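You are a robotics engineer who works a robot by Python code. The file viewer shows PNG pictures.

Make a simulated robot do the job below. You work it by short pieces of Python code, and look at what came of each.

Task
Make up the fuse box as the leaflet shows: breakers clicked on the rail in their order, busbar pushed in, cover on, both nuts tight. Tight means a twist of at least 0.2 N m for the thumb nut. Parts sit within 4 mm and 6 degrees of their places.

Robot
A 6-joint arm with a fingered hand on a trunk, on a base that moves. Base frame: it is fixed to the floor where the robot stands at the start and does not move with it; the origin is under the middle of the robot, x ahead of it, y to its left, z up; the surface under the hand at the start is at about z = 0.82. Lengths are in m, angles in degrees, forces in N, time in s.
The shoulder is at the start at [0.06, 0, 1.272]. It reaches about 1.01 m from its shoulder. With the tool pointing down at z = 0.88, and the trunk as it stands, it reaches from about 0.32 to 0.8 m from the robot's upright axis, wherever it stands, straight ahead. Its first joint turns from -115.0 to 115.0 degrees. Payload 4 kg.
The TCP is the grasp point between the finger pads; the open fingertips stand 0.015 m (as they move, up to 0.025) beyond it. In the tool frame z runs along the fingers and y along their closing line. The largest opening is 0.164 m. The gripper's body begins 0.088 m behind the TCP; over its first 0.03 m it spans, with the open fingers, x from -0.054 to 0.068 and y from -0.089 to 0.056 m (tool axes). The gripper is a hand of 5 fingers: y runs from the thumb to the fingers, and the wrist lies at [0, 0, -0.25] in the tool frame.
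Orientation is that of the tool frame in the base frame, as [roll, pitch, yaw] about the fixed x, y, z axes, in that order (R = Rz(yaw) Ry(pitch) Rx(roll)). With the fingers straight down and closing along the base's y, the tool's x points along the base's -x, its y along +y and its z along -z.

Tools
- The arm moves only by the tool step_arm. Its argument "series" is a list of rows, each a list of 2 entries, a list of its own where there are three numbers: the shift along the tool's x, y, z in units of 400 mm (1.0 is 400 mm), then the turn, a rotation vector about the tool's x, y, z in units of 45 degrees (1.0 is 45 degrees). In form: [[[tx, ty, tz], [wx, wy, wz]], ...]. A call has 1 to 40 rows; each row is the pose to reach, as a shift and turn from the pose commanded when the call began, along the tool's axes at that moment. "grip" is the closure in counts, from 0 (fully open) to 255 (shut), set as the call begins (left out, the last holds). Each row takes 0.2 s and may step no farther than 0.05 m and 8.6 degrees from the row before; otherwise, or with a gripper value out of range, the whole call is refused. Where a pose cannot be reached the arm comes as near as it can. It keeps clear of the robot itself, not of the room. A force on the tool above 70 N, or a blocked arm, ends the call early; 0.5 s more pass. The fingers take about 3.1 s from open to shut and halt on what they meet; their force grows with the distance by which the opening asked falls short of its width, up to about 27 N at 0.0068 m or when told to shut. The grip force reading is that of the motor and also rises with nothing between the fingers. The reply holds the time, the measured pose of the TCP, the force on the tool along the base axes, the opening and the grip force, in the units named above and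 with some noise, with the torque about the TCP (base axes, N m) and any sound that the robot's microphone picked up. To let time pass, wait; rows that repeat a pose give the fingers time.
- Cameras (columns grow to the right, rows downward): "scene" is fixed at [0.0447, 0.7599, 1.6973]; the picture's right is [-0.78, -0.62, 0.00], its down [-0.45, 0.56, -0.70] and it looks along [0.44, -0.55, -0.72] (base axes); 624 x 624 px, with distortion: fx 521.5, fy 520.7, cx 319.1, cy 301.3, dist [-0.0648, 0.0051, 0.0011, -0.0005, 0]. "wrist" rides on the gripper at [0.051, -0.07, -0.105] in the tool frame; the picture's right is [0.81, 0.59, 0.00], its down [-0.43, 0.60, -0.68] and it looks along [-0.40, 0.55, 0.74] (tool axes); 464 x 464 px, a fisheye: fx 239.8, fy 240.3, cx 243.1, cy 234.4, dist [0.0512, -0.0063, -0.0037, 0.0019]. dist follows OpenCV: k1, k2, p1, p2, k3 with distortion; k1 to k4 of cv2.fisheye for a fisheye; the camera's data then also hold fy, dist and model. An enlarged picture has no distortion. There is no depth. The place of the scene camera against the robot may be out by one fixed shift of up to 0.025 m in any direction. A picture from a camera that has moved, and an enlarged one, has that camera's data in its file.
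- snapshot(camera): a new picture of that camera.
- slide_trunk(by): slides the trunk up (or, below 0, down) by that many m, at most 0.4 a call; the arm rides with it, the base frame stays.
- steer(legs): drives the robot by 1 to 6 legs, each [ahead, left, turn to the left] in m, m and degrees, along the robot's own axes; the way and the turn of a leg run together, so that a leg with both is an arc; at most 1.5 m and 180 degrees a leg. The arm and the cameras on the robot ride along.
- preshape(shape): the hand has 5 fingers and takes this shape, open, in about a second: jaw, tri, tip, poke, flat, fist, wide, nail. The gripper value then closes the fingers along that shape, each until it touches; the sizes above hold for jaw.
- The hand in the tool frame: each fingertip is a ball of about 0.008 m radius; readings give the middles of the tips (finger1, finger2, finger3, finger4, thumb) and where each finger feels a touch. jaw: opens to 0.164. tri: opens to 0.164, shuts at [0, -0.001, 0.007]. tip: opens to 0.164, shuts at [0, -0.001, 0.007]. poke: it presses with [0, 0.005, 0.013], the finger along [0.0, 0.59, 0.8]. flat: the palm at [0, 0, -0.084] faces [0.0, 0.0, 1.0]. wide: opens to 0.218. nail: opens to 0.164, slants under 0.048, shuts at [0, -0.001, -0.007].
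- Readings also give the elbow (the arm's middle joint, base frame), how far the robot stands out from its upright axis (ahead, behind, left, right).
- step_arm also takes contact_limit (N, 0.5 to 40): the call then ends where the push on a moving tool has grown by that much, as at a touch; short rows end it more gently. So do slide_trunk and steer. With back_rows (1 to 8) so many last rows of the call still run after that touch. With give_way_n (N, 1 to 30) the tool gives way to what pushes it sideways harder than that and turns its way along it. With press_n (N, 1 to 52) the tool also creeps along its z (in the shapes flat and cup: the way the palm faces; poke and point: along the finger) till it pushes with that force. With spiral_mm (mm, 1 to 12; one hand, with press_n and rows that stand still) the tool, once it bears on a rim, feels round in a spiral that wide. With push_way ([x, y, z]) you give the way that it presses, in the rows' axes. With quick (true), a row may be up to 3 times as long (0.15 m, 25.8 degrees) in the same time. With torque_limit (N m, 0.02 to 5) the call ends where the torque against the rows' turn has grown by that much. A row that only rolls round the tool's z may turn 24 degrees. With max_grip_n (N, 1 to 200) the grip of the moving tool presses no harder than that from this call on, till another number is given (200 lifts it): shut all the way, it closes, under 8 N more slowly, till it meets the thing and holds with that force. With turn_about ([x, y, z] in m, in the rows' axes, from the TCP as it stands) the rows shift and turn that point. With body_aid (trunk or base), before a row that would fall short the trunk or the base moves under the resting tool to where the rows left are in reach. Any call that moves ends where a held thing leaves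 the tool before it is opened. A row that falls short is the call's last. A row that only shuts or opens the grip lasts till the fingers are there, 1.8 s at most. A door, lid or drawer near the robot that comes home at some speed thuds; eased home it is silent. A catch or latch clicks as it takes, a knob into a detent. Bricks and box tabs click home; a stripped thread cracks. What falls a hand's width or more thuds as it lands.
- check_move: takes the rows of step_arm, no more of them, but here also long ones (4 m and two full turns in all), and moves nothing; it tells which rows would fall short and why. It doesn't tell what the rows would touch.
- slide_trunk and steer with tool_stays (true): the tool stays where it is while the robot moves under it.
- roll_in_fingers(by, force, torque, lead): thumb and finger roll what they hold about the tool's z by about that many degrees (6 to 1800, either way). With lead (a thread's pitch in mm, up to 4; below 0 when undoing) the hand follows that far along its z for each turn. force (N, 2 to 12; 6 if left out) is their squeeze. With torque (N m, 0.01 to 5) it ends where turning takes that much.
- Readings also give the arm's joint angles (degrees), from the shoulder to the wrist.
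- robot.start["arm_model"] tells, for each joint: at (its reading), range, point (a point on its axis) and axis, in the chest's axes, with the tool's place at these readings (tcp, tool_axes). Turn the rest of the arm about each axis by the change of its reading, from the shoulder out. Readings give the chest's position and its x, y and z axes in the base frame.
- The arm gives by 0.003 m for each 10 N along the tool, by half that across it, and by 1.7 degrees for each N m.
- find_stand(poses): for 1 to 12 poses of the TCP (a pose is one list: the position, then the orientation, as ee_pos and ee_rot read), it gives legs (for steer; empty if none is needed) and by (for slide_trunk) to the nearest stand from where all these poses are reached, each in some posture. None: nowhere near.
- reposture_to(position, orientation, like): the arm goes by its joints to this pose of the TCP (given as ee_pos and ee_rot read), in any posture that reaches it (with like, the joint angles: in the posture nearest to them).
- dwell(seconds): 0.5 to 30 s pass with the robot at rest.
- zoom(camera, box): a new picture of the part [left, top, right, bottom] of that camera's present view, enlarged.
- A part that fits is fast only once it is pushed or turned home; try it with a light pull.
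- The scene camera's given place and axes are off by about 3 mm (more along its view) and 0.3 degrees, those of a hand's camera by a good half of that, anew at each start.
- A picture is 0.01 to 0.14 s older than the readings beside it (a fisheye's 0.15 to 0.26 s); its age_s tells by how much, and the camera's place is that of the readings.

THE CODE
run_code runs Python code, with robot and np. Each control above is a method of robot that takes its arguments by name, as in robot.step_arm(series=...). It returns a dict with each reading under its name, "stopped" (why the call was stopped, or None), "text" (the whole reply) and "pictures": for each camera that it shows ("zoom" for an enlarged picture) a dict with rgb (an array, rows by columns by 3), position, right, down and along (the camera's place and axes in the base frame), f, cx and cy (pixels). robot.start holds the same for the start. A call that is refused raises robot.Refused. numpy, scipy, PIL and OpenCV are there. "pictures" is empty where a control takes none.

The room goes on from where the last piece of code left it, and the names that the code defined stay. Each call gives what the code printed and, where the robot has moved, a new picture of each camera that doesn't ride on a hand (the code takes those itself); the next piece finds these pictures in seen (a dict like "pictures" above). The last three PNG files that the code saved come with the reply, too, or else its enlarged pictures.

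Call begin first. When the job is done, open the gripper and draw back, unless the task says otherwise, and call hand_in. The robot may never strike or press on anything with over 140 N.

Request:
begin()

```text
The code runs in /workdir/runs/start0.
clock: 0.0
ee_pos: [0.508, 0.1102, 1.1468]
ee_rot: [-179.9, -0.2, -179.9]
ft_force: [-0.5, -0.8, -0.9]
ft_torque: [-0.01, 0.01, -0.02]
gripper_width: 0.1639
finger_force: 0.0
shape: jaw
fingertips: [[0.0848, -0.0278, 0.0067], [0.0522, 0.0735, 0.0064], [-0.0528, 0.0733, 0.0076], [-0.0854, -0.0281, 0.0072], [-0.0003, -0.0902, 0.007]]
joint angles: [-13.6, 12.1, 0.0, 114.6, 0.0, 53.3, -76.3]
elbow: [0.1708, 0.0302, 1.61]
trunk travel left (down, up): [-0.8, 0.19]
robot x, y, heading: [0.0002, -0.0021, 0.1]
stands out: [0.605, 0.308, 0.308, 0.308]
chest position: [0.0005, 0.0021, 1.2724]
chest axes: [[1.0, 0.0, -0.0011], [0.0, 1.0, -0.0012], [0.0011, 0.0012, 1.0]]
at 0 s; pictures: scene
```

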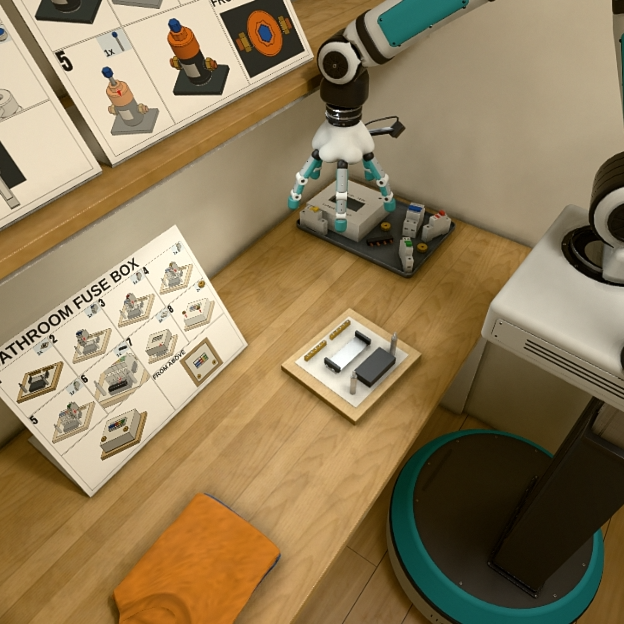

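```python
import numpy as np, cv2
from PIL import Image
print(robot.start.keys())
print(robot.start['arm_model'])
def save(p,name):
    Image.fromarray(np.asarray(p['rgb']).astype(np.uint8)).save(name)
r=robot.zoom(camera='scene',box=[0,220,260,500]); save(r['pictures']['zoom'],'a.png'); print(r['text'])
print({k:v for k,v in r['pictures']['zoom'].items() if k!='rgb'}, r['pictures']['zoom']['rgb'].shape)
r=robot.zoom(camera='scene',box=[290,150,460,300]); save(r['pictures']['zoom'],'b.png')
r=robot.zoom(camera='scene',box=[275,290,430,430]); save(r['pictures']['zoom'],'c.png')
```

```text
dict_keys(['stopped', 'text', 'clock', 'ee_pos', 'ee_rot', 'ft_force', 'ft_torque', 'gripper_width', 'finger_force', 'shape', 'fingertips', 'joint angles', 'elbow', 'trunk travel left (down, up)', 'robot x, y, heading', 'stands out', 'chest position', 'chest axes', 'pictures', 'arm_model'])
{'at': [-13.64, 12.12, 0.0, 114.59, -0.02, 53.3, -76.34], 'range': [[-112.0, 112.0], [-18.0, 155.0], [0.0, 0.0], [2.0, 147.0], [-164.0, 164.0], [-81.0, 81.0], [-172.0, 172.0]], 'point': [[0.0587, -0.0014, -0.0996], [0.0586, -0.0015, 0.0004], [0.0801, 0.0036, 0.1039], [0.1672, 0.0245, 0.3373], [0.2907, 0.0545, 0.2914], [0.505, 0.1067, 0.1274], [0.5051, 0.1068, 0.0574]], 'axis': [[0.0011, 0.0012, -1.0], [-0.2359, 0.9718, 0.0009], [0.0, 0.0, 0.0], [-0.2359, 0.9718, 0.0009], [0.7798, 0.1898, -0.5966], [-0.2361, 0.9717, 0.0006], [0.0012, 0.0009, -1.0]], 'slides': [False, False, False, False, False, False, False], 'tcp': [0.5053, 0.1069, -0.1226], 'tool_axes': [[-1.0, 0.0001, -0.0012], [0.0001, 1.0, 0.0009], [0.0012, 0.0009, -1.0]]}
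2.16 times; it has an f, cx and cy of its own
{'position': array([0.0447, 0.7599, 1.6973]), 'right': array([-0.7813, -0.6242,  0.    ]), 'down': array([-0.4468,  0.5593, -0.6982]), 'along': array([ 0.4358, -0.5455, -0.7159]), 'f': 1124.6, 'cx': 731.3, 'cy': 180.7, 'age_s': 0.03} (624, 624, 3)
at 0 s; pictures: a.png, b.png, c.png
```

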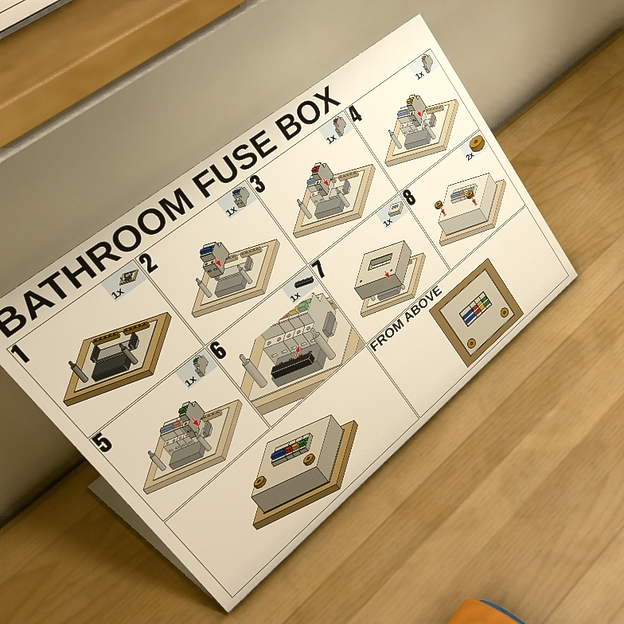

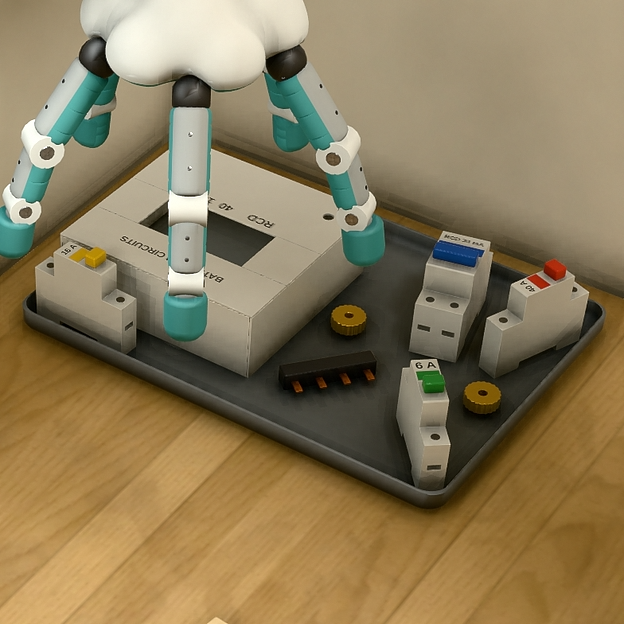

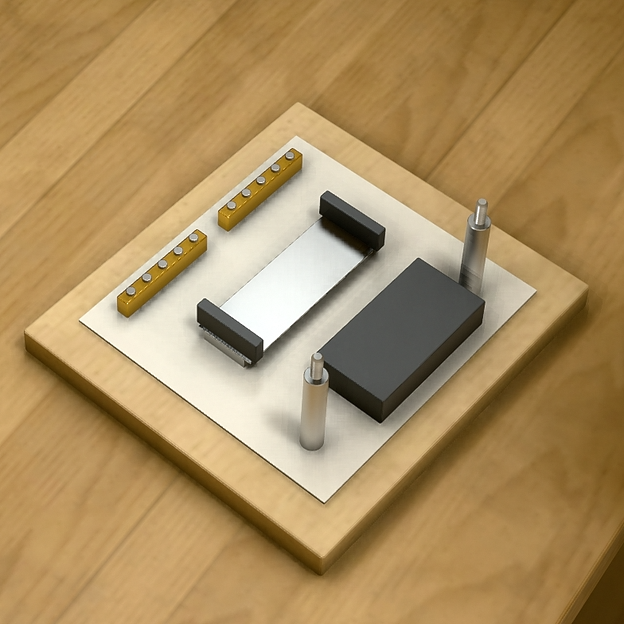

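```python
r=robot.zoom(camera='scene',box=[0,320,110,430]); save(r['pictures']['zoom'],'a.png')
r=robot.zoom(camera='scene',box=[100,245,210,355]); save(r['pictures']['zoom'],'b.png')
r=robot.zoom(camera='scene',box=[45,335,160,450]); save(r['pictures']['zoom'],'c.png')
```

```text
at 0 s; pictures: a.png, b.png, c.png
```

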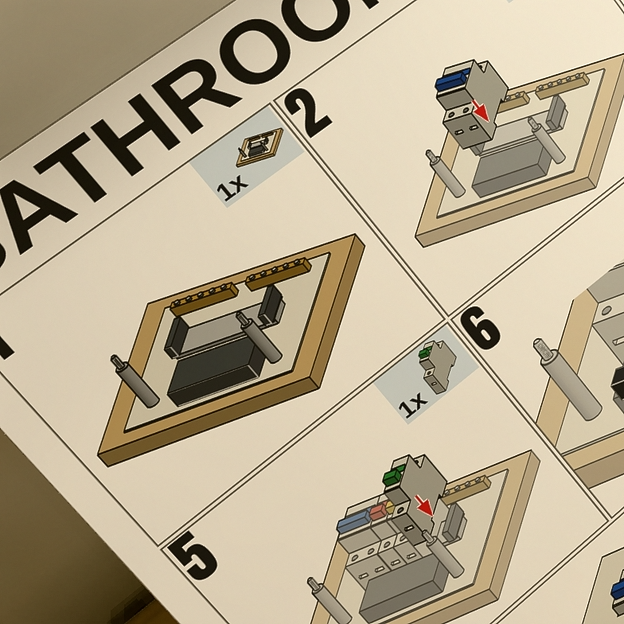

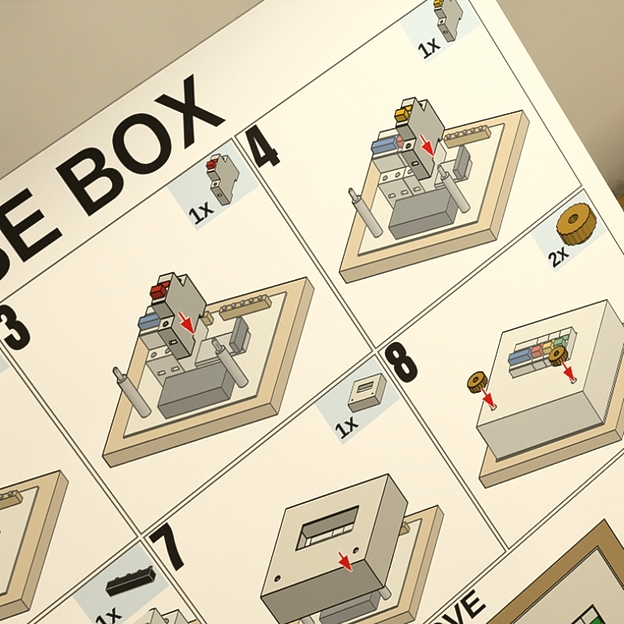

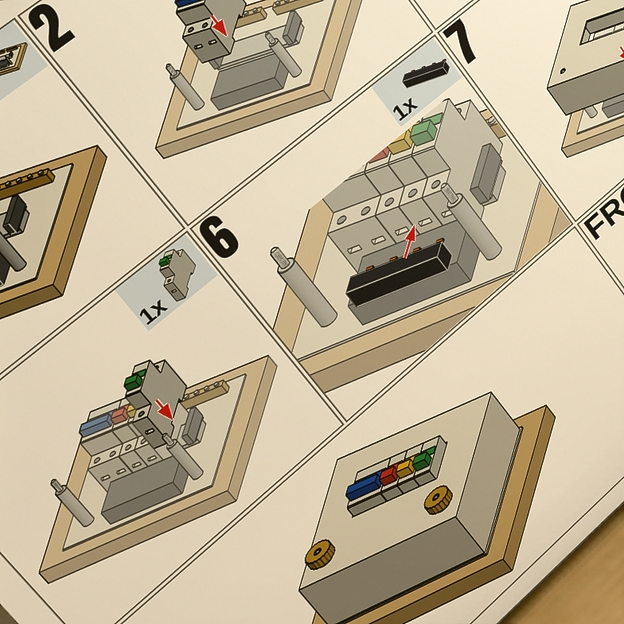

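```python
r=robot.zoom(camera='scene',box=[135,285,240,390]); save(r['pictures']['zoom'],'a.png')
r=robot.zoom(camera='scene',box=[75,380,175,480]); save(r['pictures']['zoom'],'b.png')
r=robot.snapshot(camera='wrist'); save(r['pictures']['wrist'],'c.png'); print({k:v for k,v in r['pictures']['wrist'].items() if k!='rgb'})
```

```text
{'position': array([0.4582, 0.0417, 1.2531]), 'right': array([-8.092e-01,  5.877e-01, -1.000e-04]), 'down': array([0.433 , 0.5964, 0.6759]), 'along': array([ 0.3972,  0.5468, -0.737 ]), 'f': 239.8, 'cx': 243.1, 'cy': 234.4, 'fy': 240.3, 'dist': array([ 0.0512, -0.0063, -0.0037,  0.0019]), 'model': 'fisheye', 'age_s': 0.18}
at 0 s; pictures: a.png, b.png, c.png
```

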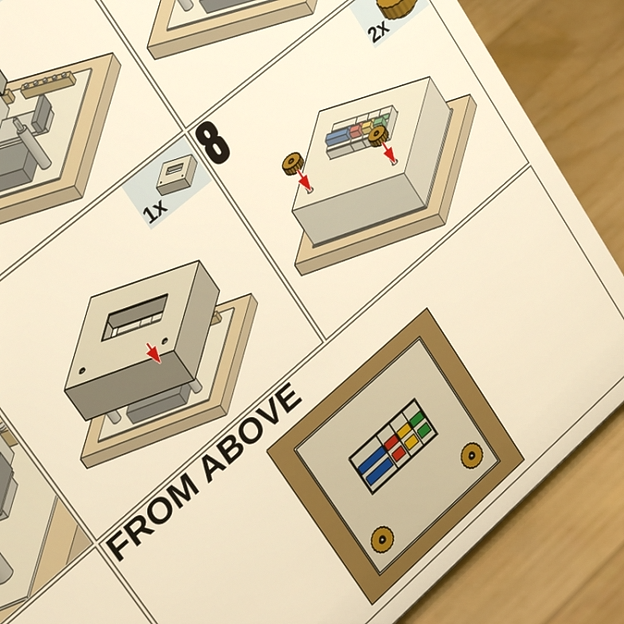

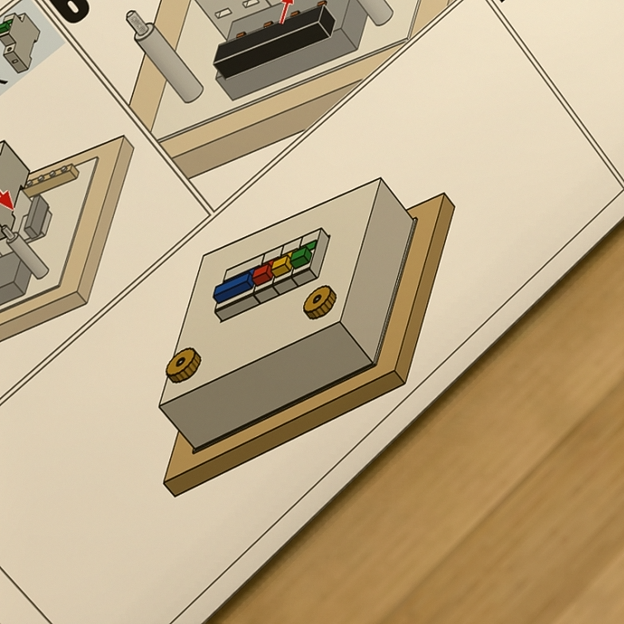

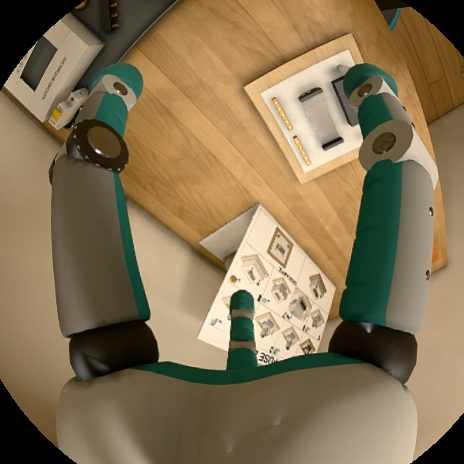

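```python
from scipy.spatial.transform import Rotation as Rot
import pickle
np.set_printoptions(precision=4,suppress=True,linewidth=150)
def Rm(e): return Rot.from_euler('xyz',e,degrees=True).as_matrix()
def eul(R): return Rot.from_matrix(R).as_euler('xyz',degrees=True)
def camR(p):
    M=np.array([p['right'],p['down'],p['along']],float).T
    U,S,Vt=np.linalg.svd(M); return U@Vt
def ray(p,uv):
    K=np.array([[p['f'],0,p['cx']],[0,p.get('fy',p['f']),p['cy']],[0,0,1.]])
    pts=np.array(uv,float).reshape(1,1,2)
    if p.get('model')=='fisheye':
        x=(uv[0]-p['cx'])/p['f']; y=(uv[1]-p['cy'])/p['fy']; td=np.hypot(x,y); k=p['dist']; t=td
        for _ in range(20):
            t-= (t*(1+k[0]*t**2+k[1]*t**4+k[2]*t**6+k[3]*t**8)-td)/(1+3*k[0]*t**2+5*k[1]*t**4+7*k[2]*t**6+9*k[3]*t**8)
        d=np.array([np.sin(t)*x/max(td,1e-9),np.sin(t)*y/max(td,1e-9),np.cos(t)])
    elif p.get('dist') is not None:
        n=cv2.undistortPoints(pts,K,np.array(p['dist'],float)).ravel(); d=np.array([n[0],n[1],1])
    else:
        d=np.array([(uv[0]-p['cx'])/p['f'],(uv[1]-p['cy'])/p.get('fy',p['f']),1])
    d=camR(p)@d
    return np.array(p['position'],float),d/np.linalg.norm(d)
def proj(p,X):
    X=np.atleast_2d(np.array(X,float)); c=(X-np.array(p['position']))@camR(p)
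    if p.get('model')=='fisheye':
        r=np.hypot(c[:,0],c[:,1]); t=np.arctan2(r,c[:,2]); k=p['dist']
        td=t*(1+k[0]*t**2+k[1]*t**4+k[2]*t**6+k[3]*t**8)
        x=td*c[:,0]/np.maximum(r,1e-9); y=td*c[:,1]/np.maximum(r,1e-9)
    else:
        x=c[:,0]/c[:,2]; y=c[:,1]/c[:,2]
        if p.get('dist') is not None:
            k1,k2,p1,p2,k3=p['dist']; r2=x*x+y*y; s=1+k1*r2+k2*r2**2+k3*r2**3
            x,y=x*s+2*p1*x*y+p2*(r2+2*x*x), y*s+p1*(r2+2*y*y)+2*p2*x*y
    return np.c_[x*p['f']+p['cx'],y*p.get('fy',p['f'])+p['cy']]
def onz(p,uv,z):
    o,d=ray(p,uv); return o+d*(z-o[2])/d[2]
def tri(obs):
    A=np.zeros((3,3));b=np.zeros(3);L=[]
    for p,uv in obs:
        o,d=ray(p,uv); M=np.eye(3)-np.outer(d,d); A+=M; b+=M@o; L.append((o,M))
    X=np.linalg.solve(A,b)
    return X,[round(float(np.linalg.norm(M@(X-o))*1000),2) for o,M in L]
S0=robot.start['pictures']['scene']
print({k:v for k,v in S0.items() if k!='rgb'})
for n,uv,z in [('plate',(282,366),.835),('plate',(349,308),.835),('plate',(421,355),.835),('plate',(355,422),.82),('tray',(297,227),.83),('tray',(408,275),.83),('tray',(455,225),.83),('blue',(415,208),.89),('red',(440,215),.89),('green',(407,245),.89),('yellow',(314,211),.89),('nut',(385,226),.83),('nut',(422,247),.83),('bus',(379,240),.83),('leaf',(90,497),.82),('leaf',(247,344),.82)]:
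    print(n,onz(S0,uv,z))
```

```text
{'position': array([0.0447, 0.7599, 1.6973]), 'right': array([-0.7813, -0.6242,  0.    ]), 'down': array([-0.4468,  0.5593, -0.6982]), 'along': array([ 0.4358, -0.5455, -0.7159]), 'f': 521.5, 'cx': 319.1, 'cy': 301.3, 'fy': 520.7, 'dist': array([-0.0648,  0.0051,  0.0011, -0.0005,  0.    ]), 'model': 'radial', 'age_s': 0.03}
plate [0.5129 0.2964 0.835 ]
plate [0.503 0.077 0.835]
plate [0.3034 0.0924 0.835 ]
plate [0.3223 0.3018 0.82  ]
tray [ 0.7948 -0.0833  0.83  ]
tray [ 0.4588 -0.1074  0.83  ]
tray [ 0.4647 -0.3606  0.83  ]
blue [ 0.5535 -0.282   0.89  ]
red [ 0.4866 -0.2965  0.89  ]
green [ 0.4889 -0.1377  0.89  ]
yellow [ 0.7524 -0.1046  0.89  ]
nut [ 0.6114 -0.236   0.83  ]
nut [ 0.4871 -0.222   0.83  ]
bus [ 0.5904 -0.1757  0.83  ]
leaf [0.5931 0.7142 0.82  ]
leaf [0.6203 0.2911 0.82  ]
at 0 s; pictures: none, as the robot has not moved
```

```python
import time
class St: pass
S=St(); S.last=robot.start
def upd(r):
    if 'ee_pos' in r: S.last=r
    return r
def cur():
    return np.array(S.last['ee_pos'],float),Rm(S.last['ee_rot'])
def Rdown(yaw,tilt=None):
    # yaw 0: tool y along base +y, tool x along base -x
    return Rot.from_euler('z',yaw,degrees=True).as_matrix()@np.diag([-1.,1,-1])
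def rows_to(p0,R0,way,ds=0.04,da=7.5):
    rows=[];pa,Ra=p0,R0
    for p,R in way:
        p=np.array(p,float); rv=Rot.from_matrix(Ra.T@R).as_rotvec()
        n=int(max(1,np.ceil(np.linalg.norm(p-pa)/ds),np.ceil(np.degrees(np.linalg.norm(rv))/da)))
        for i in range(1,n+1):
            pi=pa+(p-pa)*i/n; Ri=Ra@Rot.from_rotvec(rv*i/n).as_matrix()
            rows.append([list(map(float,R0.T@(pi-p0)/0.4)),list(map(float,np.degrees(Rot.from_matrix(R0.T@Ri).as_rotvec())/45))])
        pa,Ra=p,R
    return rows
def brief(r):
    print('t',r.get('clock'),'pos',r.get('ee_pos'),'rot',r.get('ee_rot'),'F',r.get('ft_force'),'T',r.get('ft_torque'),'w',r.get('gripper_width'),'ff',r.get('finger_force'),'stop',r.get('stopped'))
def go(p,R=None,ds=0.04,da=7.5,quiet=False,hold=0,**kw):
    p0,R0=cur()
    if R is None: R=R0
    rows=rows_to(p0,R0,[(p,R)],ds,da)
    rows+= [rows[-1]]*hold
    if len(rows)>40:
        pm=(p0+np.array(p))/2; Rmid=R0@Rot.from_rotvec(Rot.from_matrix(R0.T@R).as_rotvec()/2).as_matrix()
        r=go(pm,Rmid,ds,da,True,**kw)
        if r['stopped']: brief(r); return r
        return go(p,R,ds,da,quiet,hold,**kw)
    r=upd(robot.step_arm(series=rows,**kw))
    if not quiet: brief(r)
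    return r
PICS={}
def snap(name,cam='wrist',show=None):
    r=robot.snapshot(camera=cam); p=r['pictures'][cam]; p['ee']=cur(); PICS[name]=p
    if show: save(p,show)
    return p
def zoom(name,box,cam='wrist',show=None):
    r=robot.zoom(camera=cam,box=[int(b) for b in box]); p=r['pictures']['zoom']; p['ee']=cur(); PICS[name]=p
    if show: save(p,show)
    return p
r=go([0.42,0.16,1.05],Rdown(0))
print(r['text'])
print(r['pictures'].keys())
r=upd(robot.preshape(shape='nail')); print(r['text'])
p=snap('w1',show='a.png')
```

```text
t 2.0 pos [0.4172, 0.1572, 1.054] rot [-179.9, 0.2, 179.9] F [0.5, 0.6, -0.4] T [0.0, 0.02, -0.03] w 0.1639 ff 0.1 stop None
clock: 2.0
ee_pos: [0.4172, 0.1572, 1.054]
ee_rot: [-179.9, 0.2, 179.9]
ft_force: [0.5, 0.6, -0.4]
ft_torque: [0.0, 0.02, -0.03]
gripper_width: 0.1639
finger_force: 0.1
shape: jaw
fingertips: [[0.0848, -0.0278, 0.0067], [0.0522, 0.0735, 0.0064], [-0.0528, 0.0733, 0.0076], [-0.0854, -0.0281, 0.0072], [-0.0003, -0.0902, 0.007]]
joint angles: [-23.7, 13.0, 0.0, 130.7, -0.2, 36.0, -66.1]
elbow: [0.1652, 0.0469, 1.6081]
joints allow a turn about the tool's z of: [240.0, -100.0]
trunk travel left (down, up): [-0.8, 0.19]
robot x, y, heading: [0.0002, -0.0021, 0.1]
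stands out: [0.514, 0.308, 0.308, 0.308]
chest position: [0.0002, 0.0024, 1.2724]
chest axes: [[1.0, 0.0, -0.0009], [0.0, 1.0, -0.0014], [0.0009, 0.0014, 1.0]]
dict_keys([])
clock: 3.0
ee_pos: [0.4172, 0.1572, 1.0541]
ee_rot: [-179.9, 0.2, 179.9]
ft_force: [-0.4, 0.8, -0.3]
ft_torque: [-0.04, -0.01, 0.01]
gripper_width: 0.1639
finger_force: 0.0
shape: nail
fingertips: [[0.1126, -0.0359, -0.0096], [0.0522, 0.0735, 0.0064], [-0.0528, 0.0733, 0.0076], [-0.1117, -0.0363, -0.0105], [-0.0003, -0.0902, 0.007]]
joint angles: [-23.7, 13.0, 0.0, 130.7, -0.2, 36.1, -66.1]
elbow: [0.1652, 0.0469, 1.6081]
trunk travel left (down, up): [-0.8, 0.19]
robot x, y, heading: [0.0002, -0.0021, 0.1]
stands out: [0.543, 0.308, 0.308, 0.308]
chest position: [0.0002, 0.0024, 1.2724]
chest axes: [[1.0, 0.0, -0.0009], [0.0, 1.0, -0.0014], [0.0009, 0.0014, 1.0]]
at 3 s; pictures: scene, a.png
```

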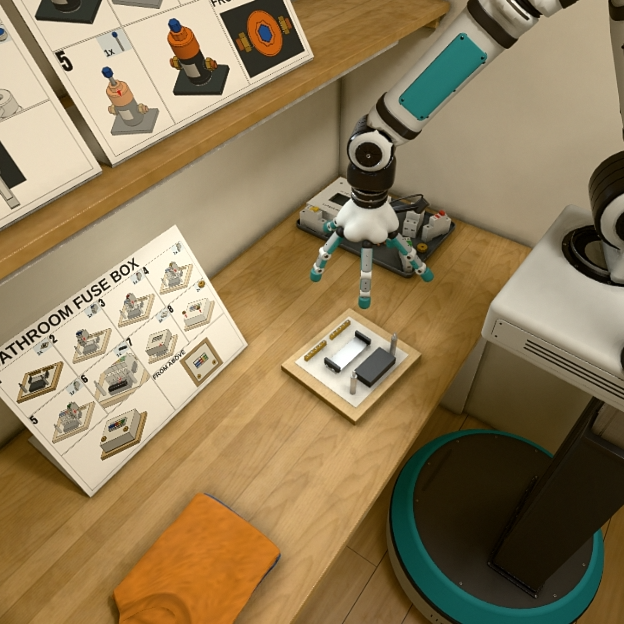

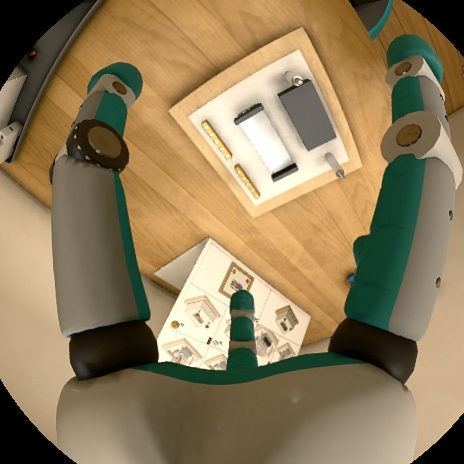

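```python
def zoomat(name,X,half,cam='wrist',show=None):
    p=robot.snapshot(camera=cam)['pictures'][cam]
    u,v=proj(p,X)[0]; n=p['rgb'].shape[0]
    u=min(max(u,half),n-half); v=min(max(v,half),n-half)
    return zoom(name,[round(u-half),round(v-half),round(u+half),round(v+half)],cam,show)
p=zoom('p1',[165,20,365,220],show='a.png'); print({k:v for k,v in p.items() if k!='rgb'},p['rgb'].shape)
go([0.45,0.24,1.0],Rdown(0))
p=zoomat('p2',[0.41,0.19,0.84],110,show='b.png'); print({k:v for k,v in p.items() if k!='rgb'})
snap('w2',show='c.png')
```

```text
{'position': array([0.3676, 0.089 , 1.1588]), 'right': array([-0.8083,  0.5888, -0.0045]), 'down': array([0.4307, 0.5965, 0.6773]), 'along': array([ 0.4014,  0.5456, -0.7357]), 'f': 371.1, 'cx': 176.0, 'cy': 486.2, 'age_s': 0.195, 'ee': (array([0.4172, 0.1572, 1.0541]), array([[-1.    ,  0.0018,  0.0035],
       [ 0.0017,  1.    , -0.0018],
       [-0.0035, -0.0017, -1.    ]]))} (464, 464, 3)
t 4.1 pos [0.4512, 0.2421, 0.9969] rot [179.8, 0.1, 179.9] F [-0.3, 0.3, -0.3] T [-0.01, -0.02, 0.03] w 0.1639 ff 0.0 stop None
{'position': array([0.4001, 0.1732, 1.1013]), 'right': array([-0.8075,  0.5899,  0.0008]), 'down': array([0.4324, 0.5909, 0.6812]), 'along': array([ 0.4013,  0.5503, -0.7322]), 'f': 318.5, 'cx': 227.1, 'cy': 482.9, 'age_s': 0.187, 'ee': (array([0.4512, 0.2421, 0.9969]), array([[-1.    ,  0.0017,  0.0018],
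       [ 0.0017,  1.    ,  0.0035],
       [-0.0017,  0.0035, -1.    ]]))}
at 4 s; pictures: scene, a.png, b.png, c.png
```

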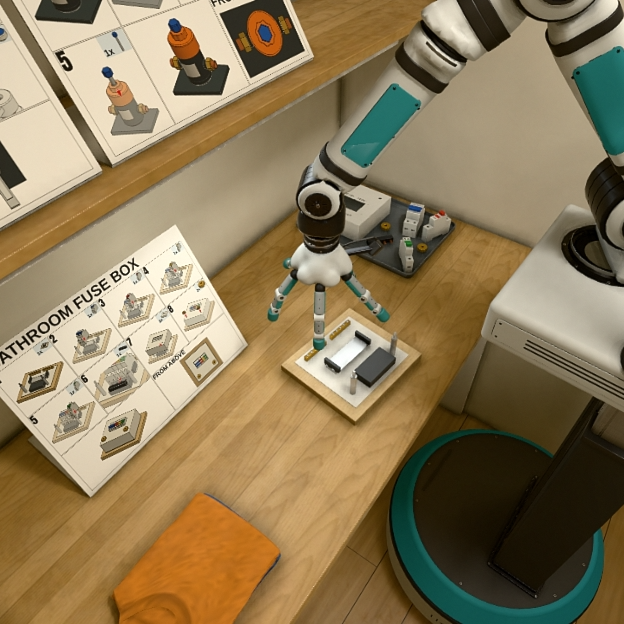

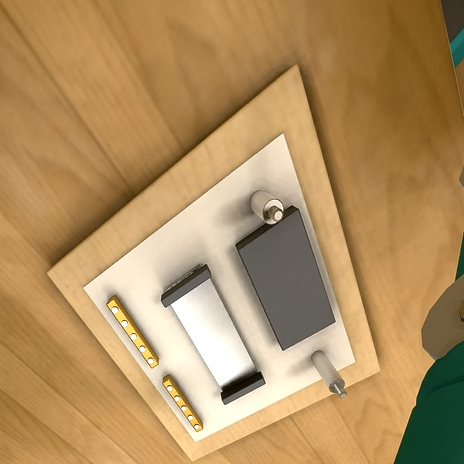

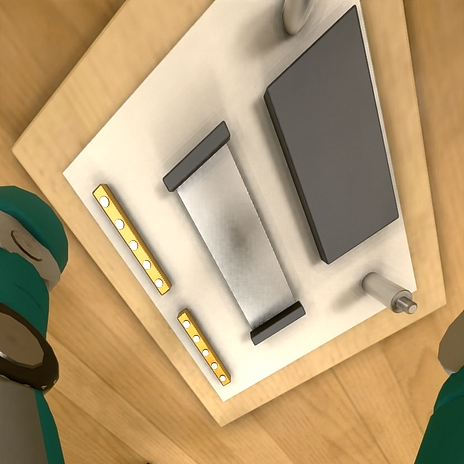

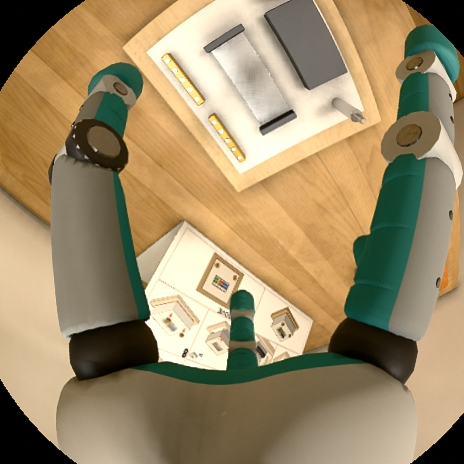

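```python
from PIL import ImageDraw
def goc(p,R=None,tol=0.0006,n=3,**kw):
    r=go(p,R,quiet=True,**kw)
    for i in range(n):
        if r['stopped']: break
        pc,Rc=cur()
        if np.linalg.norm(pc-np.array(p))<tol and (R is None or np.degrees(Rot.from_matrix(Rc.T@R).magnitude())<0.3): break
        r=go(p,R,quiet=True,**kw)
    brief(r); return r
CAMT=np.array([0.051,-0.07,-0.105])
def view(X,yaw,h,tilt=20):
    # TCP pose so that X appears ~tilt deg off vertical toward camera axis
    R=Rdown(yaw); a=R@np.array([-0.40,0.55,0]); a/=np.linalg.norm(a)
    c=np.array(X)+np.array([0,0,h])-a*h*np.tan(np.radians(tilt))
    return c-R@CAMT,R
X0=np.array([0.41,0.19,0.845])
for i,(yaw,h,t) in enumerate([(0,0.26,20),(-60,0.26,20),(-120,0.26,20),(-180,0.26,20),(60,0.26,20)]):
    p,R=view(X0,yaw,h,t); print(p)
    if yaw==60:
        go(*view(X0,-60,h,t),quiet=True)
    go(p,R)
    upd(robot.dwell(seconds=0.5))
    zoomat('q%d'%i,X0,105); snap('qf%d'%i)
Image.fromarray(np.hstack([PICS['q0']['rgb'],PICS['q1']['rgb']])).save('a.png')
Image.fromarray(np.hstack([PICS['q2']['rgb'],PICS['q3']['rgb']])).save('b.png')
Image.fromarray(np.hstack([PICS['q4']['rgb'],PICS['qf4']['rgb']])).save('c.png')
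```

```text
[0.4053 0.1835 1.    ]
t 5.0 pos [0.406, 0.1855, 1.001] rot [179.8, 0.1, 179.9] F [-0.8, 0.0, -0.1] T [0.01, 0.0, 0.03] w 0.1639 ff 0.0 stop None
[0.402  0.1908 1.    ]
t 7.6 pos [0.4019, 0.1886, 0.9997] rot [-179.8, 0.1, 120.2] F [-0.2, 0.5, 0.4] T [-0.03, -0.01, -0.03] w 0.1639 ff 0.0 stop None
[0.4067 0.1973 1.    ]
t 10.2 pos [0.4083, 0.1965, 1.0008] rot [180.0, 0.4, 59.7] F [1.0, -0.6, 0.5] T [0.01, -0.01, 0.01] w 0.1639 ff 0.0 stop None
[0.4147 0.1965 1.    ]
t 12.6 pos [0.4133, 0.1968, 1.0007] rot [-179.9, 0.1, 0.0] F [0.5, 0.8, 0.6] T [0.01, 0.01, 0.02] w 0.1639 ff 0.1 stop None
[0.4133 0.1827 1.    ]
t 20.5 pos [0.4115, 0.1833, 0.999] rot [-180.0, -0.3, -119.8] F [0.3, -0.7, -1.1] T [-0.02, -0.02, 0.03] w 0.1639 ff 0.1 stop None
at 21 s; pictures: scene, a.png, b.png, c.png
```

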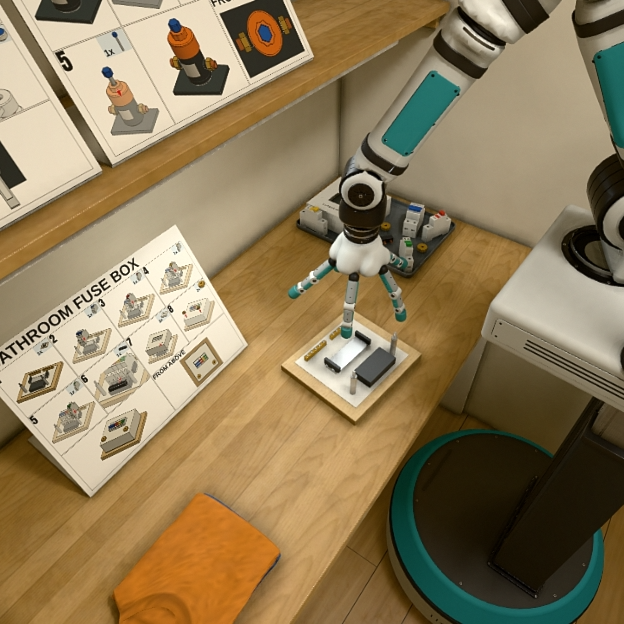

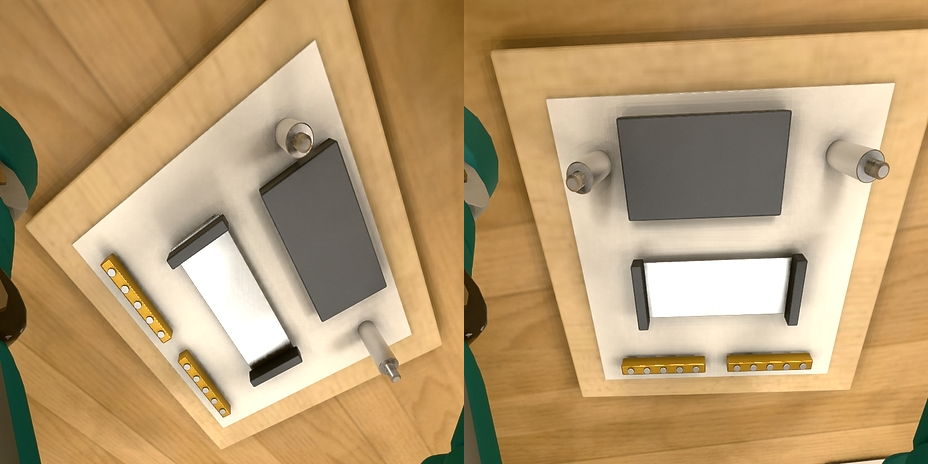

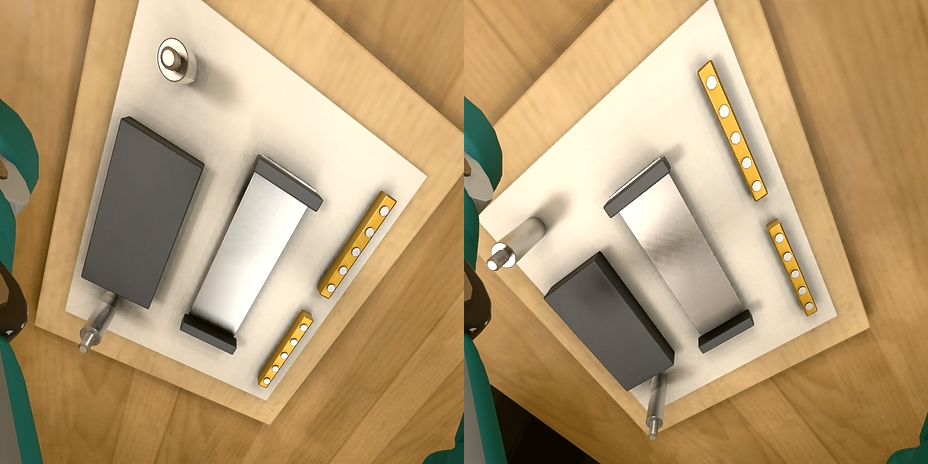

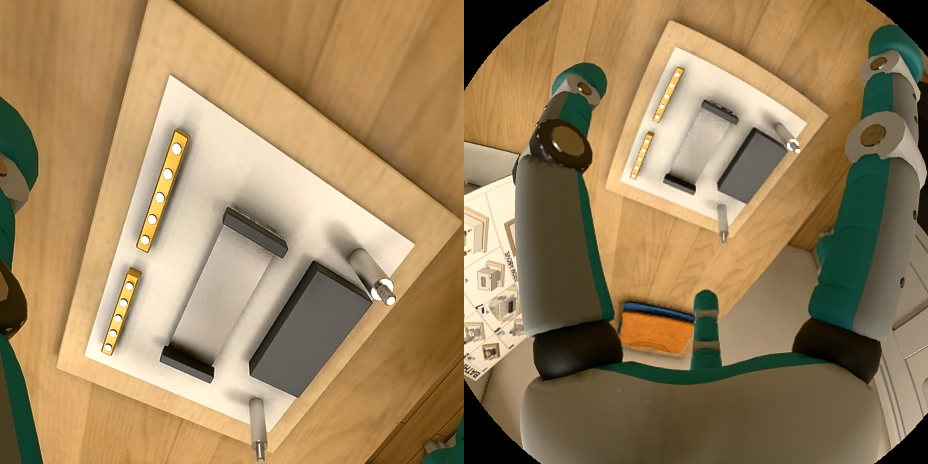

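```python
from scipy.optimize import least_squares
def subpix(p,uv,w=4):
    g=cv2.cvtColor(np.asarray(p['rgb']).astype(np.uint8),cv2.COLOR_RGB2GRAY) 
    b=np.asarray(p['rgb'])[:,:,2].astype(np.uint8).copy()
    c=np.array([[uv]],np.float32)
    cv2.cornerSubPix(b,c,(w,w),(-1,-1),(3,40,0.01))
    c=c.ravel().astype(float)
    return c if np.linalg.norm(c-uv)<3 else np.array(uv,float)
OBS={'A':{'q0':(73,245),'q1':(142,379),'q2':(267,400),'q3':(372,314),'q4':(170,73),'p1':(83,288),'p2':(63,173)},
'B':{'q0':(226,427),'q1':(364,373),'q2':(427,176),'q4':(85,356),'p1':(196,441),'p2':(224,401)},
'C':{'q0':(411,334),'q1':(431,83),'p1':(355,361),'p2':(416,290)},
'D':{'q0':(316,40),'q1':(82,98),'q2':(66,311),'q4':(415,244),'p1':(284,133)},
'kFR':{'q0':(259,193),'q1':(165,220),'q2':(147,308),'q3':(164,391)},
'kFL':{'q0':(322,321),'q1':(316,215),'q2':(201,167),'q4':(313,263)},
}
OBS={k:{n:subpix(PICS[n],uv) for n,uv in v.items()} for k,v in OBS.items() if k in 'ABCD'}
for k,v in OBS.items(): print(k,tri([(PICS[n],uv) for n,uv in v.items()]),v)
```

```text
A (array([0.477 , 0.112 , 0.8387]), [0.51, 1.09, 0.94, 0.4, 1.66, 0.3, 2.09]) {'q0': array([ 71.7212, 244.4334]), 'q1': array([141.287 , 379.3134]), 'q2': array([265.5645, 400.2239]), 'q3': array([372.7821, 314.9305]), 'q4': array([169.5131,  74.1341]), 'p1': array([ 82.6917, 287.5511]), 'p2': array([ 61.9255, 172.801 ])}
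B (array([0.4889, 0.2881, 0.8374]), [2.11, 1.61, 0.56, 1.95, 0.62, 1.35]) {'q0': array([226., 427.]), 'q1': array([362.5704, 372.8164]), 'q2': array([426.694 , 176.1787]), 'q4': array([ 83.8377, 354.9528]), 'p1': array([195.2954, 441.6175]), 'p2': array([223.1027, 401.36  ])}
C (array([0.324 , 0.2954, 0.8433]), [0.43, 0.85, 0.83, 0.77]) {'q0': array([411.2625, 333.6901]), 'q1': array([430.3637,  82.5017]), 'p1': array([354.9049, 361.3226]), 'p2': array([416.4449, 289.2824])}
D (array([0.3119, 0.1232, 0.8379]), [0.18, 0.97, 1.69, 1.44, 0.34]) {'q0': array([314.4832,  39.515 ]), 'q1': array([81.6782, 98.7948]), 'q2': array([ 64.5277, 309.9671]), 'q4': array([414.6635, 244.2879]), 'p1': array([282.449, 132.696])}
at 21 s; pictures: none, as the robot has not moved
```

```python
for n,p in PICS.items():
    pe,Re=p['ee']; print(n,Re.T@(p['position']-pe),eul(Re.T@camR(p)))
for i in range(4):
    r=upd(robot.dwell(seconds=0.5)); brief(r)
    p=snap('t'); print(p['position'],p['right'],p['along'])
```

```text
w1 [ 0.0491 -0.0685 -0.1048] [-42.5969  -0.0356  35.968 ]
p1 [ 0.0491 -0.0685 -0.1048] [-42.5969  -0.0356  35.968 ]
p2 [ 0.0508 -0.0686 -0.1047] [-42.7102   0.0096  36.0506]
w2 [ 0.0508 -0.0686 -0.1047] [-42.7102   0.0096  36.0506]
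q0 [ 0.0485 -0.0697 -0.1061] [-42.5931   0.0552  36.0306]
qf0 [ 0.0485 -0.0697 -0.1061] [-42.5931   0.0552  36.0306]
q1 [ 0.049  -0.0672 -0.1047] [-42.7055   0.0403  36.0496]
qf1 [ 0.049  -0.0672 -0.1047] [-42.7055   0.0403  36.0496]
q2 [ 0.0506 -0.0707 -0.1052] [-42.6502   0.021   35.8296]
qf2 [ 0.0506 -0.0707 -0.1052] [-42.6502   0.021   35.8296]
q3 [ 0.0521 -0.0699 -0.1046] [-42.7286  -0.0045  35.9259]
qf3 [ 0.0521 -0.0699 -0.1046] [-42.7286  -0.0045  35.9259]
q4 [ 0.0491 -0.0706 -0.1057] [-42.5756   0.0083  35.9525]
qf4 [ 0.0491 -0.0706 -0.1057] [-42.5756   0.0083  35.9525]
t 21.5 pos [0.4115, 0.1834, 0.9991] rot [-179.9, -0.1, -120.0] F [1.0, 0.6, 0.2] T [0.0, -0.01, 0.0] w 0.1639 ff 0.0 stop None
[0.4482 0.1057 1.1048] [-0.9134 -0.4071  0.0015] [-0.2761  0.6168 -0.7371]
t 22.0 pos [0.4115, 0.1834, 0.999] rot [-179.9, -0.1, -120.0] F [0.3, -0.1, -0.4] T [-0.01, -0.01, 0.01] w 0.1639 ff 0.1 stop None
[0.4482 0.1057 1.1048] [-0.9134 -0.4072  0.0015] [-0.2761  0.6168 -0.7371]
t 22.6 pos [0.4115, 0.1834, 0.999] rot [-179.9, -0.1, -120.0] F [0.8, 0.7, -1.4] T [0.05, 0.02, 0.01] w 0.1639 ff 0.1 stop None
[0.4482 0.1057 1.1048] [-0.9134 -0.4071  0.0015] [-0.2761  0.6168 -0.7371]
t 23.1 pos [0.4115, 0.1834, 0.999] rot [-179.9, -0.1, -120.0] F [-0.4, -0.2, 0.2] T [-0.03, -0.03, -0.01] w 0.1639 ff 0.0 stop None
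[0.4482 0.1057 1.1048] [-0.9134 -0.4071  0.0015] [-0.2761  0.6168 -0.7371]
at 23 s; pictures: scene
```

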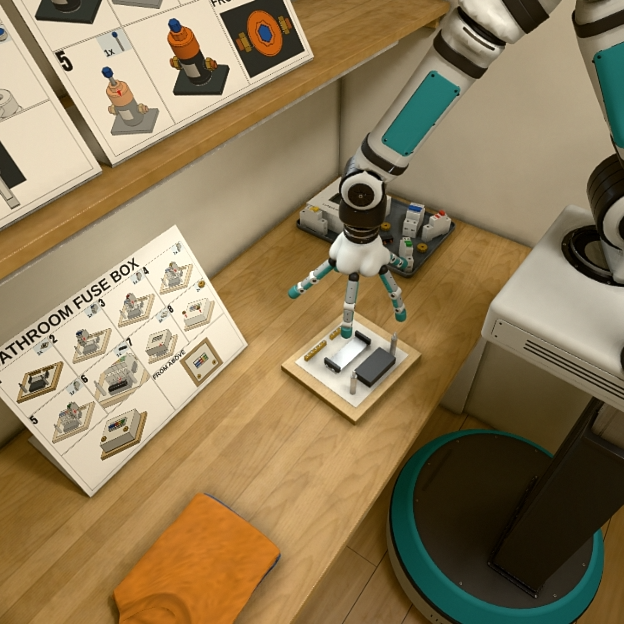

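```python
RC0=np.array([[0.81,0.59,0],[-0.43,0.60,-0.68],[-0.40,0.55,0.74]]).T
RC0=Rot.from_euler('xyz',[-42.65,0.02,35.97],degrees=True).as_matrix()
def adj(p,x,mode='cam'):
    q=dict(p)
    if mode=='cam': R=camR(p); c=np.array(p['position'])
    else:
        pe,Re=p['ee']; R=Re@RC0; c=pe+Re@CAMT
    c=c+R@x[:3]; R=R@Rot.from_rotvec(x[3:6]).as_matrix()
    q['position']=c; q['right'],q['down'],q['along']=R.T
    return q
def ortho(p,c,half,z,res=0.0004,ang=0):
    n=int(round(2*half/res)); g=(np.arange(n)-(n-1)/2)*res
    U,V=np.meshgrid(g,g)  # image up = +x , left = +y
    a=np.radians(ang); ex=np.array([np.cos(a),np.sin(a)]); ey=np.array([-np.sin(a),np.cos(a)])
    XY=np.array(c[:2])+(-V.ravel())[:,None]*ex+(-U.ravel())[:,None]*ey
    X=np.c_[XY,np.full(n*n,z)]
    uv=proj(p,X).astype(np.float32).reshape(n,n,2)
    return cv2.remap(np.asarray(p['rgb']).astype(np.uint8),uv[...,0],uv[...,1],cv2.INTER_CUBIC),X.reshape(n,n,3),uv
# bright screw heads on the brass bars as extra points
def screws(p):
    im,X,uv=ortho(p,[0.47,0.2],0.11,0.848,0.0003)
    return im
Image.fromarray(np.hstack([screws(PICS[n])[250:500] for n in ['q0']])).save('a.png')
def ba(OBS,mode,x0=None):
    keys=list(OBS)
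    X0=np.array([tri([(PICS[n],uv) for n,uv in OBS[k].items()])[0] for k in keys])
    def f(v):
        x=v[:6]; X=v[6:].reshape(-1,3); out=[]; Q={}
        for k,Xk in zip(keys,X):
            for n,uv in OBS[k].items():
                if n not in Q: Q[n]=adj(PICS[n],x,mode)
                out+=list(proj(Q[n],Xk)[0]-uv)
        return np.r_[out,x[:3]/0.002*0.4,x[3:]/0.004*0.4]
    s=least_squares(f,np.r_[np.zeros(6),X0.ravel()],x_scale=0.001)
    return s.x[:6],dict(zip(keys,s.x[6:].reshape(-1,3))),s.fun[:-6]
for m in ['cam','ee']:
    x,X,res=ba(OBS,m); print(m,x,X,np.sqrt(np.mean(res**2)),res.round(1))
```

```text
cam [-0.0003  0.0003  0.0001 -0.0084  0.0064 -0.0071] {'A': array([0.4763, 0.1149, 0.8465]), 'B': array([0.4861, 0.2867, 0.8459]), 'C': array([0.3254, 0.2932, 0.8499]), 'D': array([0.3152, 0.1243, 0.8459])} 0.9604058054388318 [-0.6 -0.1 -0.1 -1.5  0.5  0.  -0.4 -0.2  1.2  0.3  0.1  0.7 -1.7  0.9 -2.8 -0.3  1.1 -1.6  0.8  0.6  1.4  0.9  0.1 -0.  -0.2  0.2 -0.5  0.1 -0.1
 -0.5 -0.4  0.9  0.2 -0.4 -1.1 -0.  -0.4 -2.1  1.9  0.5  1.4  0.3 -0.4  1.6]
ee [-0.0003  0.0011 -0.0003 -0.0079 -0.0018  0.0073] {'A': array([0.4739, 0.1132, 0.8463]), 'B': array([0.4869, 0.2851, 0.8459]), 'C': array([0.3241, 0.2971, 0.845 ]), 'D': array([0.312 , 0.1252, 0.8446])} 0.9950141136860524 [-1.9 -0.1  0.2  0.3 -0.8 -1.1  0.2 -0.3  1.2  0.1  0.7  0.6 -0.2  0.7 -3.9  0.3 -0.2  0.7 -1.  -1.5  0.8  1.1  0.1 -0.2  0.   0.2 -0.1 -0.9  0.6
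  0.8  0.3 -0.6  0.5  0.2 -0.7 -1.3  1.3  1.3 -0.7 -1.3  1.6  0.   0.5  0.9]
at 23 s; pictures: a.png
```

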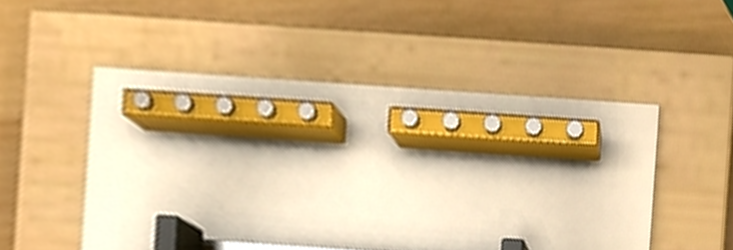

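```python
def campose(p=None,x=np.zeros(6)):
    if p is None: p=robot.snapshot(camera='wrist')['pictures']['wrist']
    R=camR(p)@RC0.T; return np.array(p['position'])-R@CAMT,R
def rel(d,w=(0,0,0),**kw):
    return upd(robot.step_arm(series=[[list(np.array(d)/0.4),list(np.array(w)/45)]],**kw))
for d in [(0.01,0,0),(-0.01,0,0),(0,0.03,0),(0,-0.03,0),(0,0,-0.03),(0,0,0.03),(0.001,0,0),(0.001,0,0),(-0.002,0,0)]:
    r=rel(d); r=upd(robot.dwell(seconds=0.5)); pc,Rc=campose(); print(d,r['ee_pos'],r['ee_rot'],pc,eul(Rc))
```

```text
(0.01, 0, 0) [0.4071, 0.1752, 1.0005] [-179.9, -0.1, -120.0] [0.4079 0.1746 1.0001] [-179.9371   -0.1204 -120.0126]
(-0.01, 0, 0) [0.4114, 0.1814, 1.0014] [-179.9, -0.1, -120.0] [0.4113 0.184  1.    ] [ 179.9864   -0.2176 -120.0273]
(0, 0.03, 0) [0.3862, 0.1972, 0.9997] [-179.9, -0.1, -120.0] [0.3858 0.1994 1.0005] [-179.9974   -0.1484 -120.0643]
(0, -0.03, 0) [0.4149, 0.183, 1.0006] [180.0, -0.1, -120.0] [0.4151 0.1829 1.0013] [-179.8019   -0.1689 -120.    ]
(0, 0, -0.03) [0.4128, 0.183, 1.0297] [-179.9, -0.1, -120.0] [0.4138 0.1841 1.0296] [-179.9231   -0.1637 -120.0203]
(0, 0, 0.03) [0.413, 0.1806, 0.999] [-179.9, -0.1, -120.0] [0.4159 0.1817 0.9995] [-179.8375   -0.1362 -120.0417]
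(0.001, 0, 0) [0.4128, 0.1803, 0.9994] [-179.9, -0.1, -120.0] [0.4138 0.1812 0.9993] [-179.902    -0.0914 -119.9688]
(0.001, 0, 0) [0.4123, 0.1805, 0.9995] [-179.9, -0.1, -120.0] [0.4132 0.1802 0.9995] [-179.9103   -0.1606 -120.0019]
(-0.002, 0, 0) [0.4124, 0.1824, 0.9993] [180.0, -0.1, -120.0] [0.4146 0.1826 0.9993] [-179.8611   -0.1522 -120.0685]
at 33 s; pictures: scene
```

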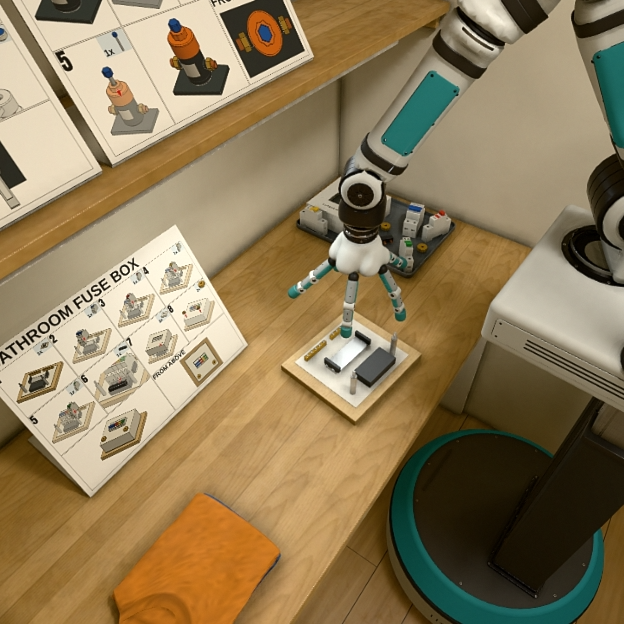

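```python
seq=[]
for d in [(0,0,0),(0.004,0,0),(-0.004,0,0),(0,0.004,0),(0,-0.004,0),(0,0,-0.004),(0,0,0.004),(0.001,0,0),(0.001,0,0),(-0.002,0,0),(0,0.001,0),(0,-0.001,0)]:
    r=rel(d); r=upd(robot.dwell(seconds=0.5)); p=zoom('t',[140,20,340,220]); seq.append((d,p))
def shift(a,b):
    a=cv2.cvtColor(a,cv2.COLOR_RGB2GRAY).astype(np.float32); b=cv2.cvtColor(b,cv2.COLOR_RGB2GRAY).astype(np.float32)
    w=cv2.createHanningWindow(a.shape[::-1],cv2.CV_32F)
    (dx,dy),_=cv2.phaseCorrelate(a,b,w); return np.array([-dy,-dx])
acc=np.zeros(3); R_=Rdown(60)
for m in ['cam','ee']:
    ref=None; acc=np.zeros(3)
    for d,p in seq:
        acc+=R_@np.array(d)
        im=ortho(adj(p,np.zeros(6),m),[0.41,0.2],0.06,0.85,0.0003)[0]
        if ref is None: ref=im; p0=adj(p,np.zeros(6),m)['position']
        print(m,acc*1000,(adj(p,np.zeros(6),m)['position']-p0)*1000,'resid mm',shift(ref,im)*0.3)
```

```text
cam [0. 0. 0.] [0. 0. 0.] resid mm [-0. -0.]
cam [-2.     -3.4641  0.    ] [-3.7 -2.8  0.2] resid mm [-0.5311  1.0485]
cam [0. 0. 0.] [-0.9  1.6  1. ] resid mm [-0.0643  0.4055]
cam [-3.4641  2.      0.    ] [-4.3  3.9  0.9] resid mm [-0.5887  0.6835]
cam [0. 0. 0.] [-0.9  1.3  1.2] resid mm [-0.8369  0.2292]
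cam [0. 0. 4.] [-1.6  1.6  4.4] resid mm [-1.1133  1.2465]
cam [0. 0. 0.] [-1.1  1.8  0. ] resid mm [-1.183   0.7805]
cam [-0.5   -0.866  0.   ] [-1.6  0.6  0.3] resid mm [-0.9315  0.9753]
cam [-1.     -1.7321  0.    ] [-2.9 -0.6  0.4] resid mm [-0.4081  0.3436]
cam [0. 0. 0.] [-0.6  2.3  1.2] resid mm [0.2885 1.0516]
cam [-0.866  0.5    0.   ] [-2.8  1.1  0.7] resid mm [-0.8393 -0.6726]
cam [0. 0. 0.] [-2.8  1.1  0.6] resid mm [-0.8842 -0.6933]
ee [0. 0. 0.] [0. 0. 0.] resid mm [-0. -0.]
ee [-2.     -3.4641  0.    ] [-2.7 -3.5  1.1] resid mm [0.1764 0.2117]
ee [0. 0. 0.] [-0.4  0.9 -0.5] resid mm [1.5036 0.073 ]
ee [-3.4641  2.      0.    ] [-4.6  2.1  2.8] resid mm [-0.926  -0.3183]
ee [0. 0. 0.] [0.  1.1 1. ] resid mm [ 0.6516 -0.0429]
ee [0. 0. 4.] [0.3587 1.0081 3.978 ] resid mm [0.5434 0.402 ]
ee [0. 0. 0.] [ 0.7587  2.3081 -0.322 ] resid mm [0.8958 1.1372]
ee [-0.5   -0.866  0.   ] [-0.0413 -0.4919  2.178 ] resid mm [ 0.2995 -0.2233]
ee [-1.     -1.7321  0.    ] [-2.6 -1.2  1.1] resid mm [-0.4946 -0.2418]
ee [0. 0. 0.] [-0.8413  0.7081  1.078 ] resid mm [-0.2348 -0.598 ]
ee [-0.866  0.5    0.   ] [-1.5  0.6  1.3] resid mm [ 0.1565 -0.7854]
ee [0. 0. 0.] [-1.6  0.6  1.3] resid mm [ 0.0486 -0.6989]
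at 45 s; pictures: scene, 114_zoom.png, 117_zoom.png, 120_zoom.png
```

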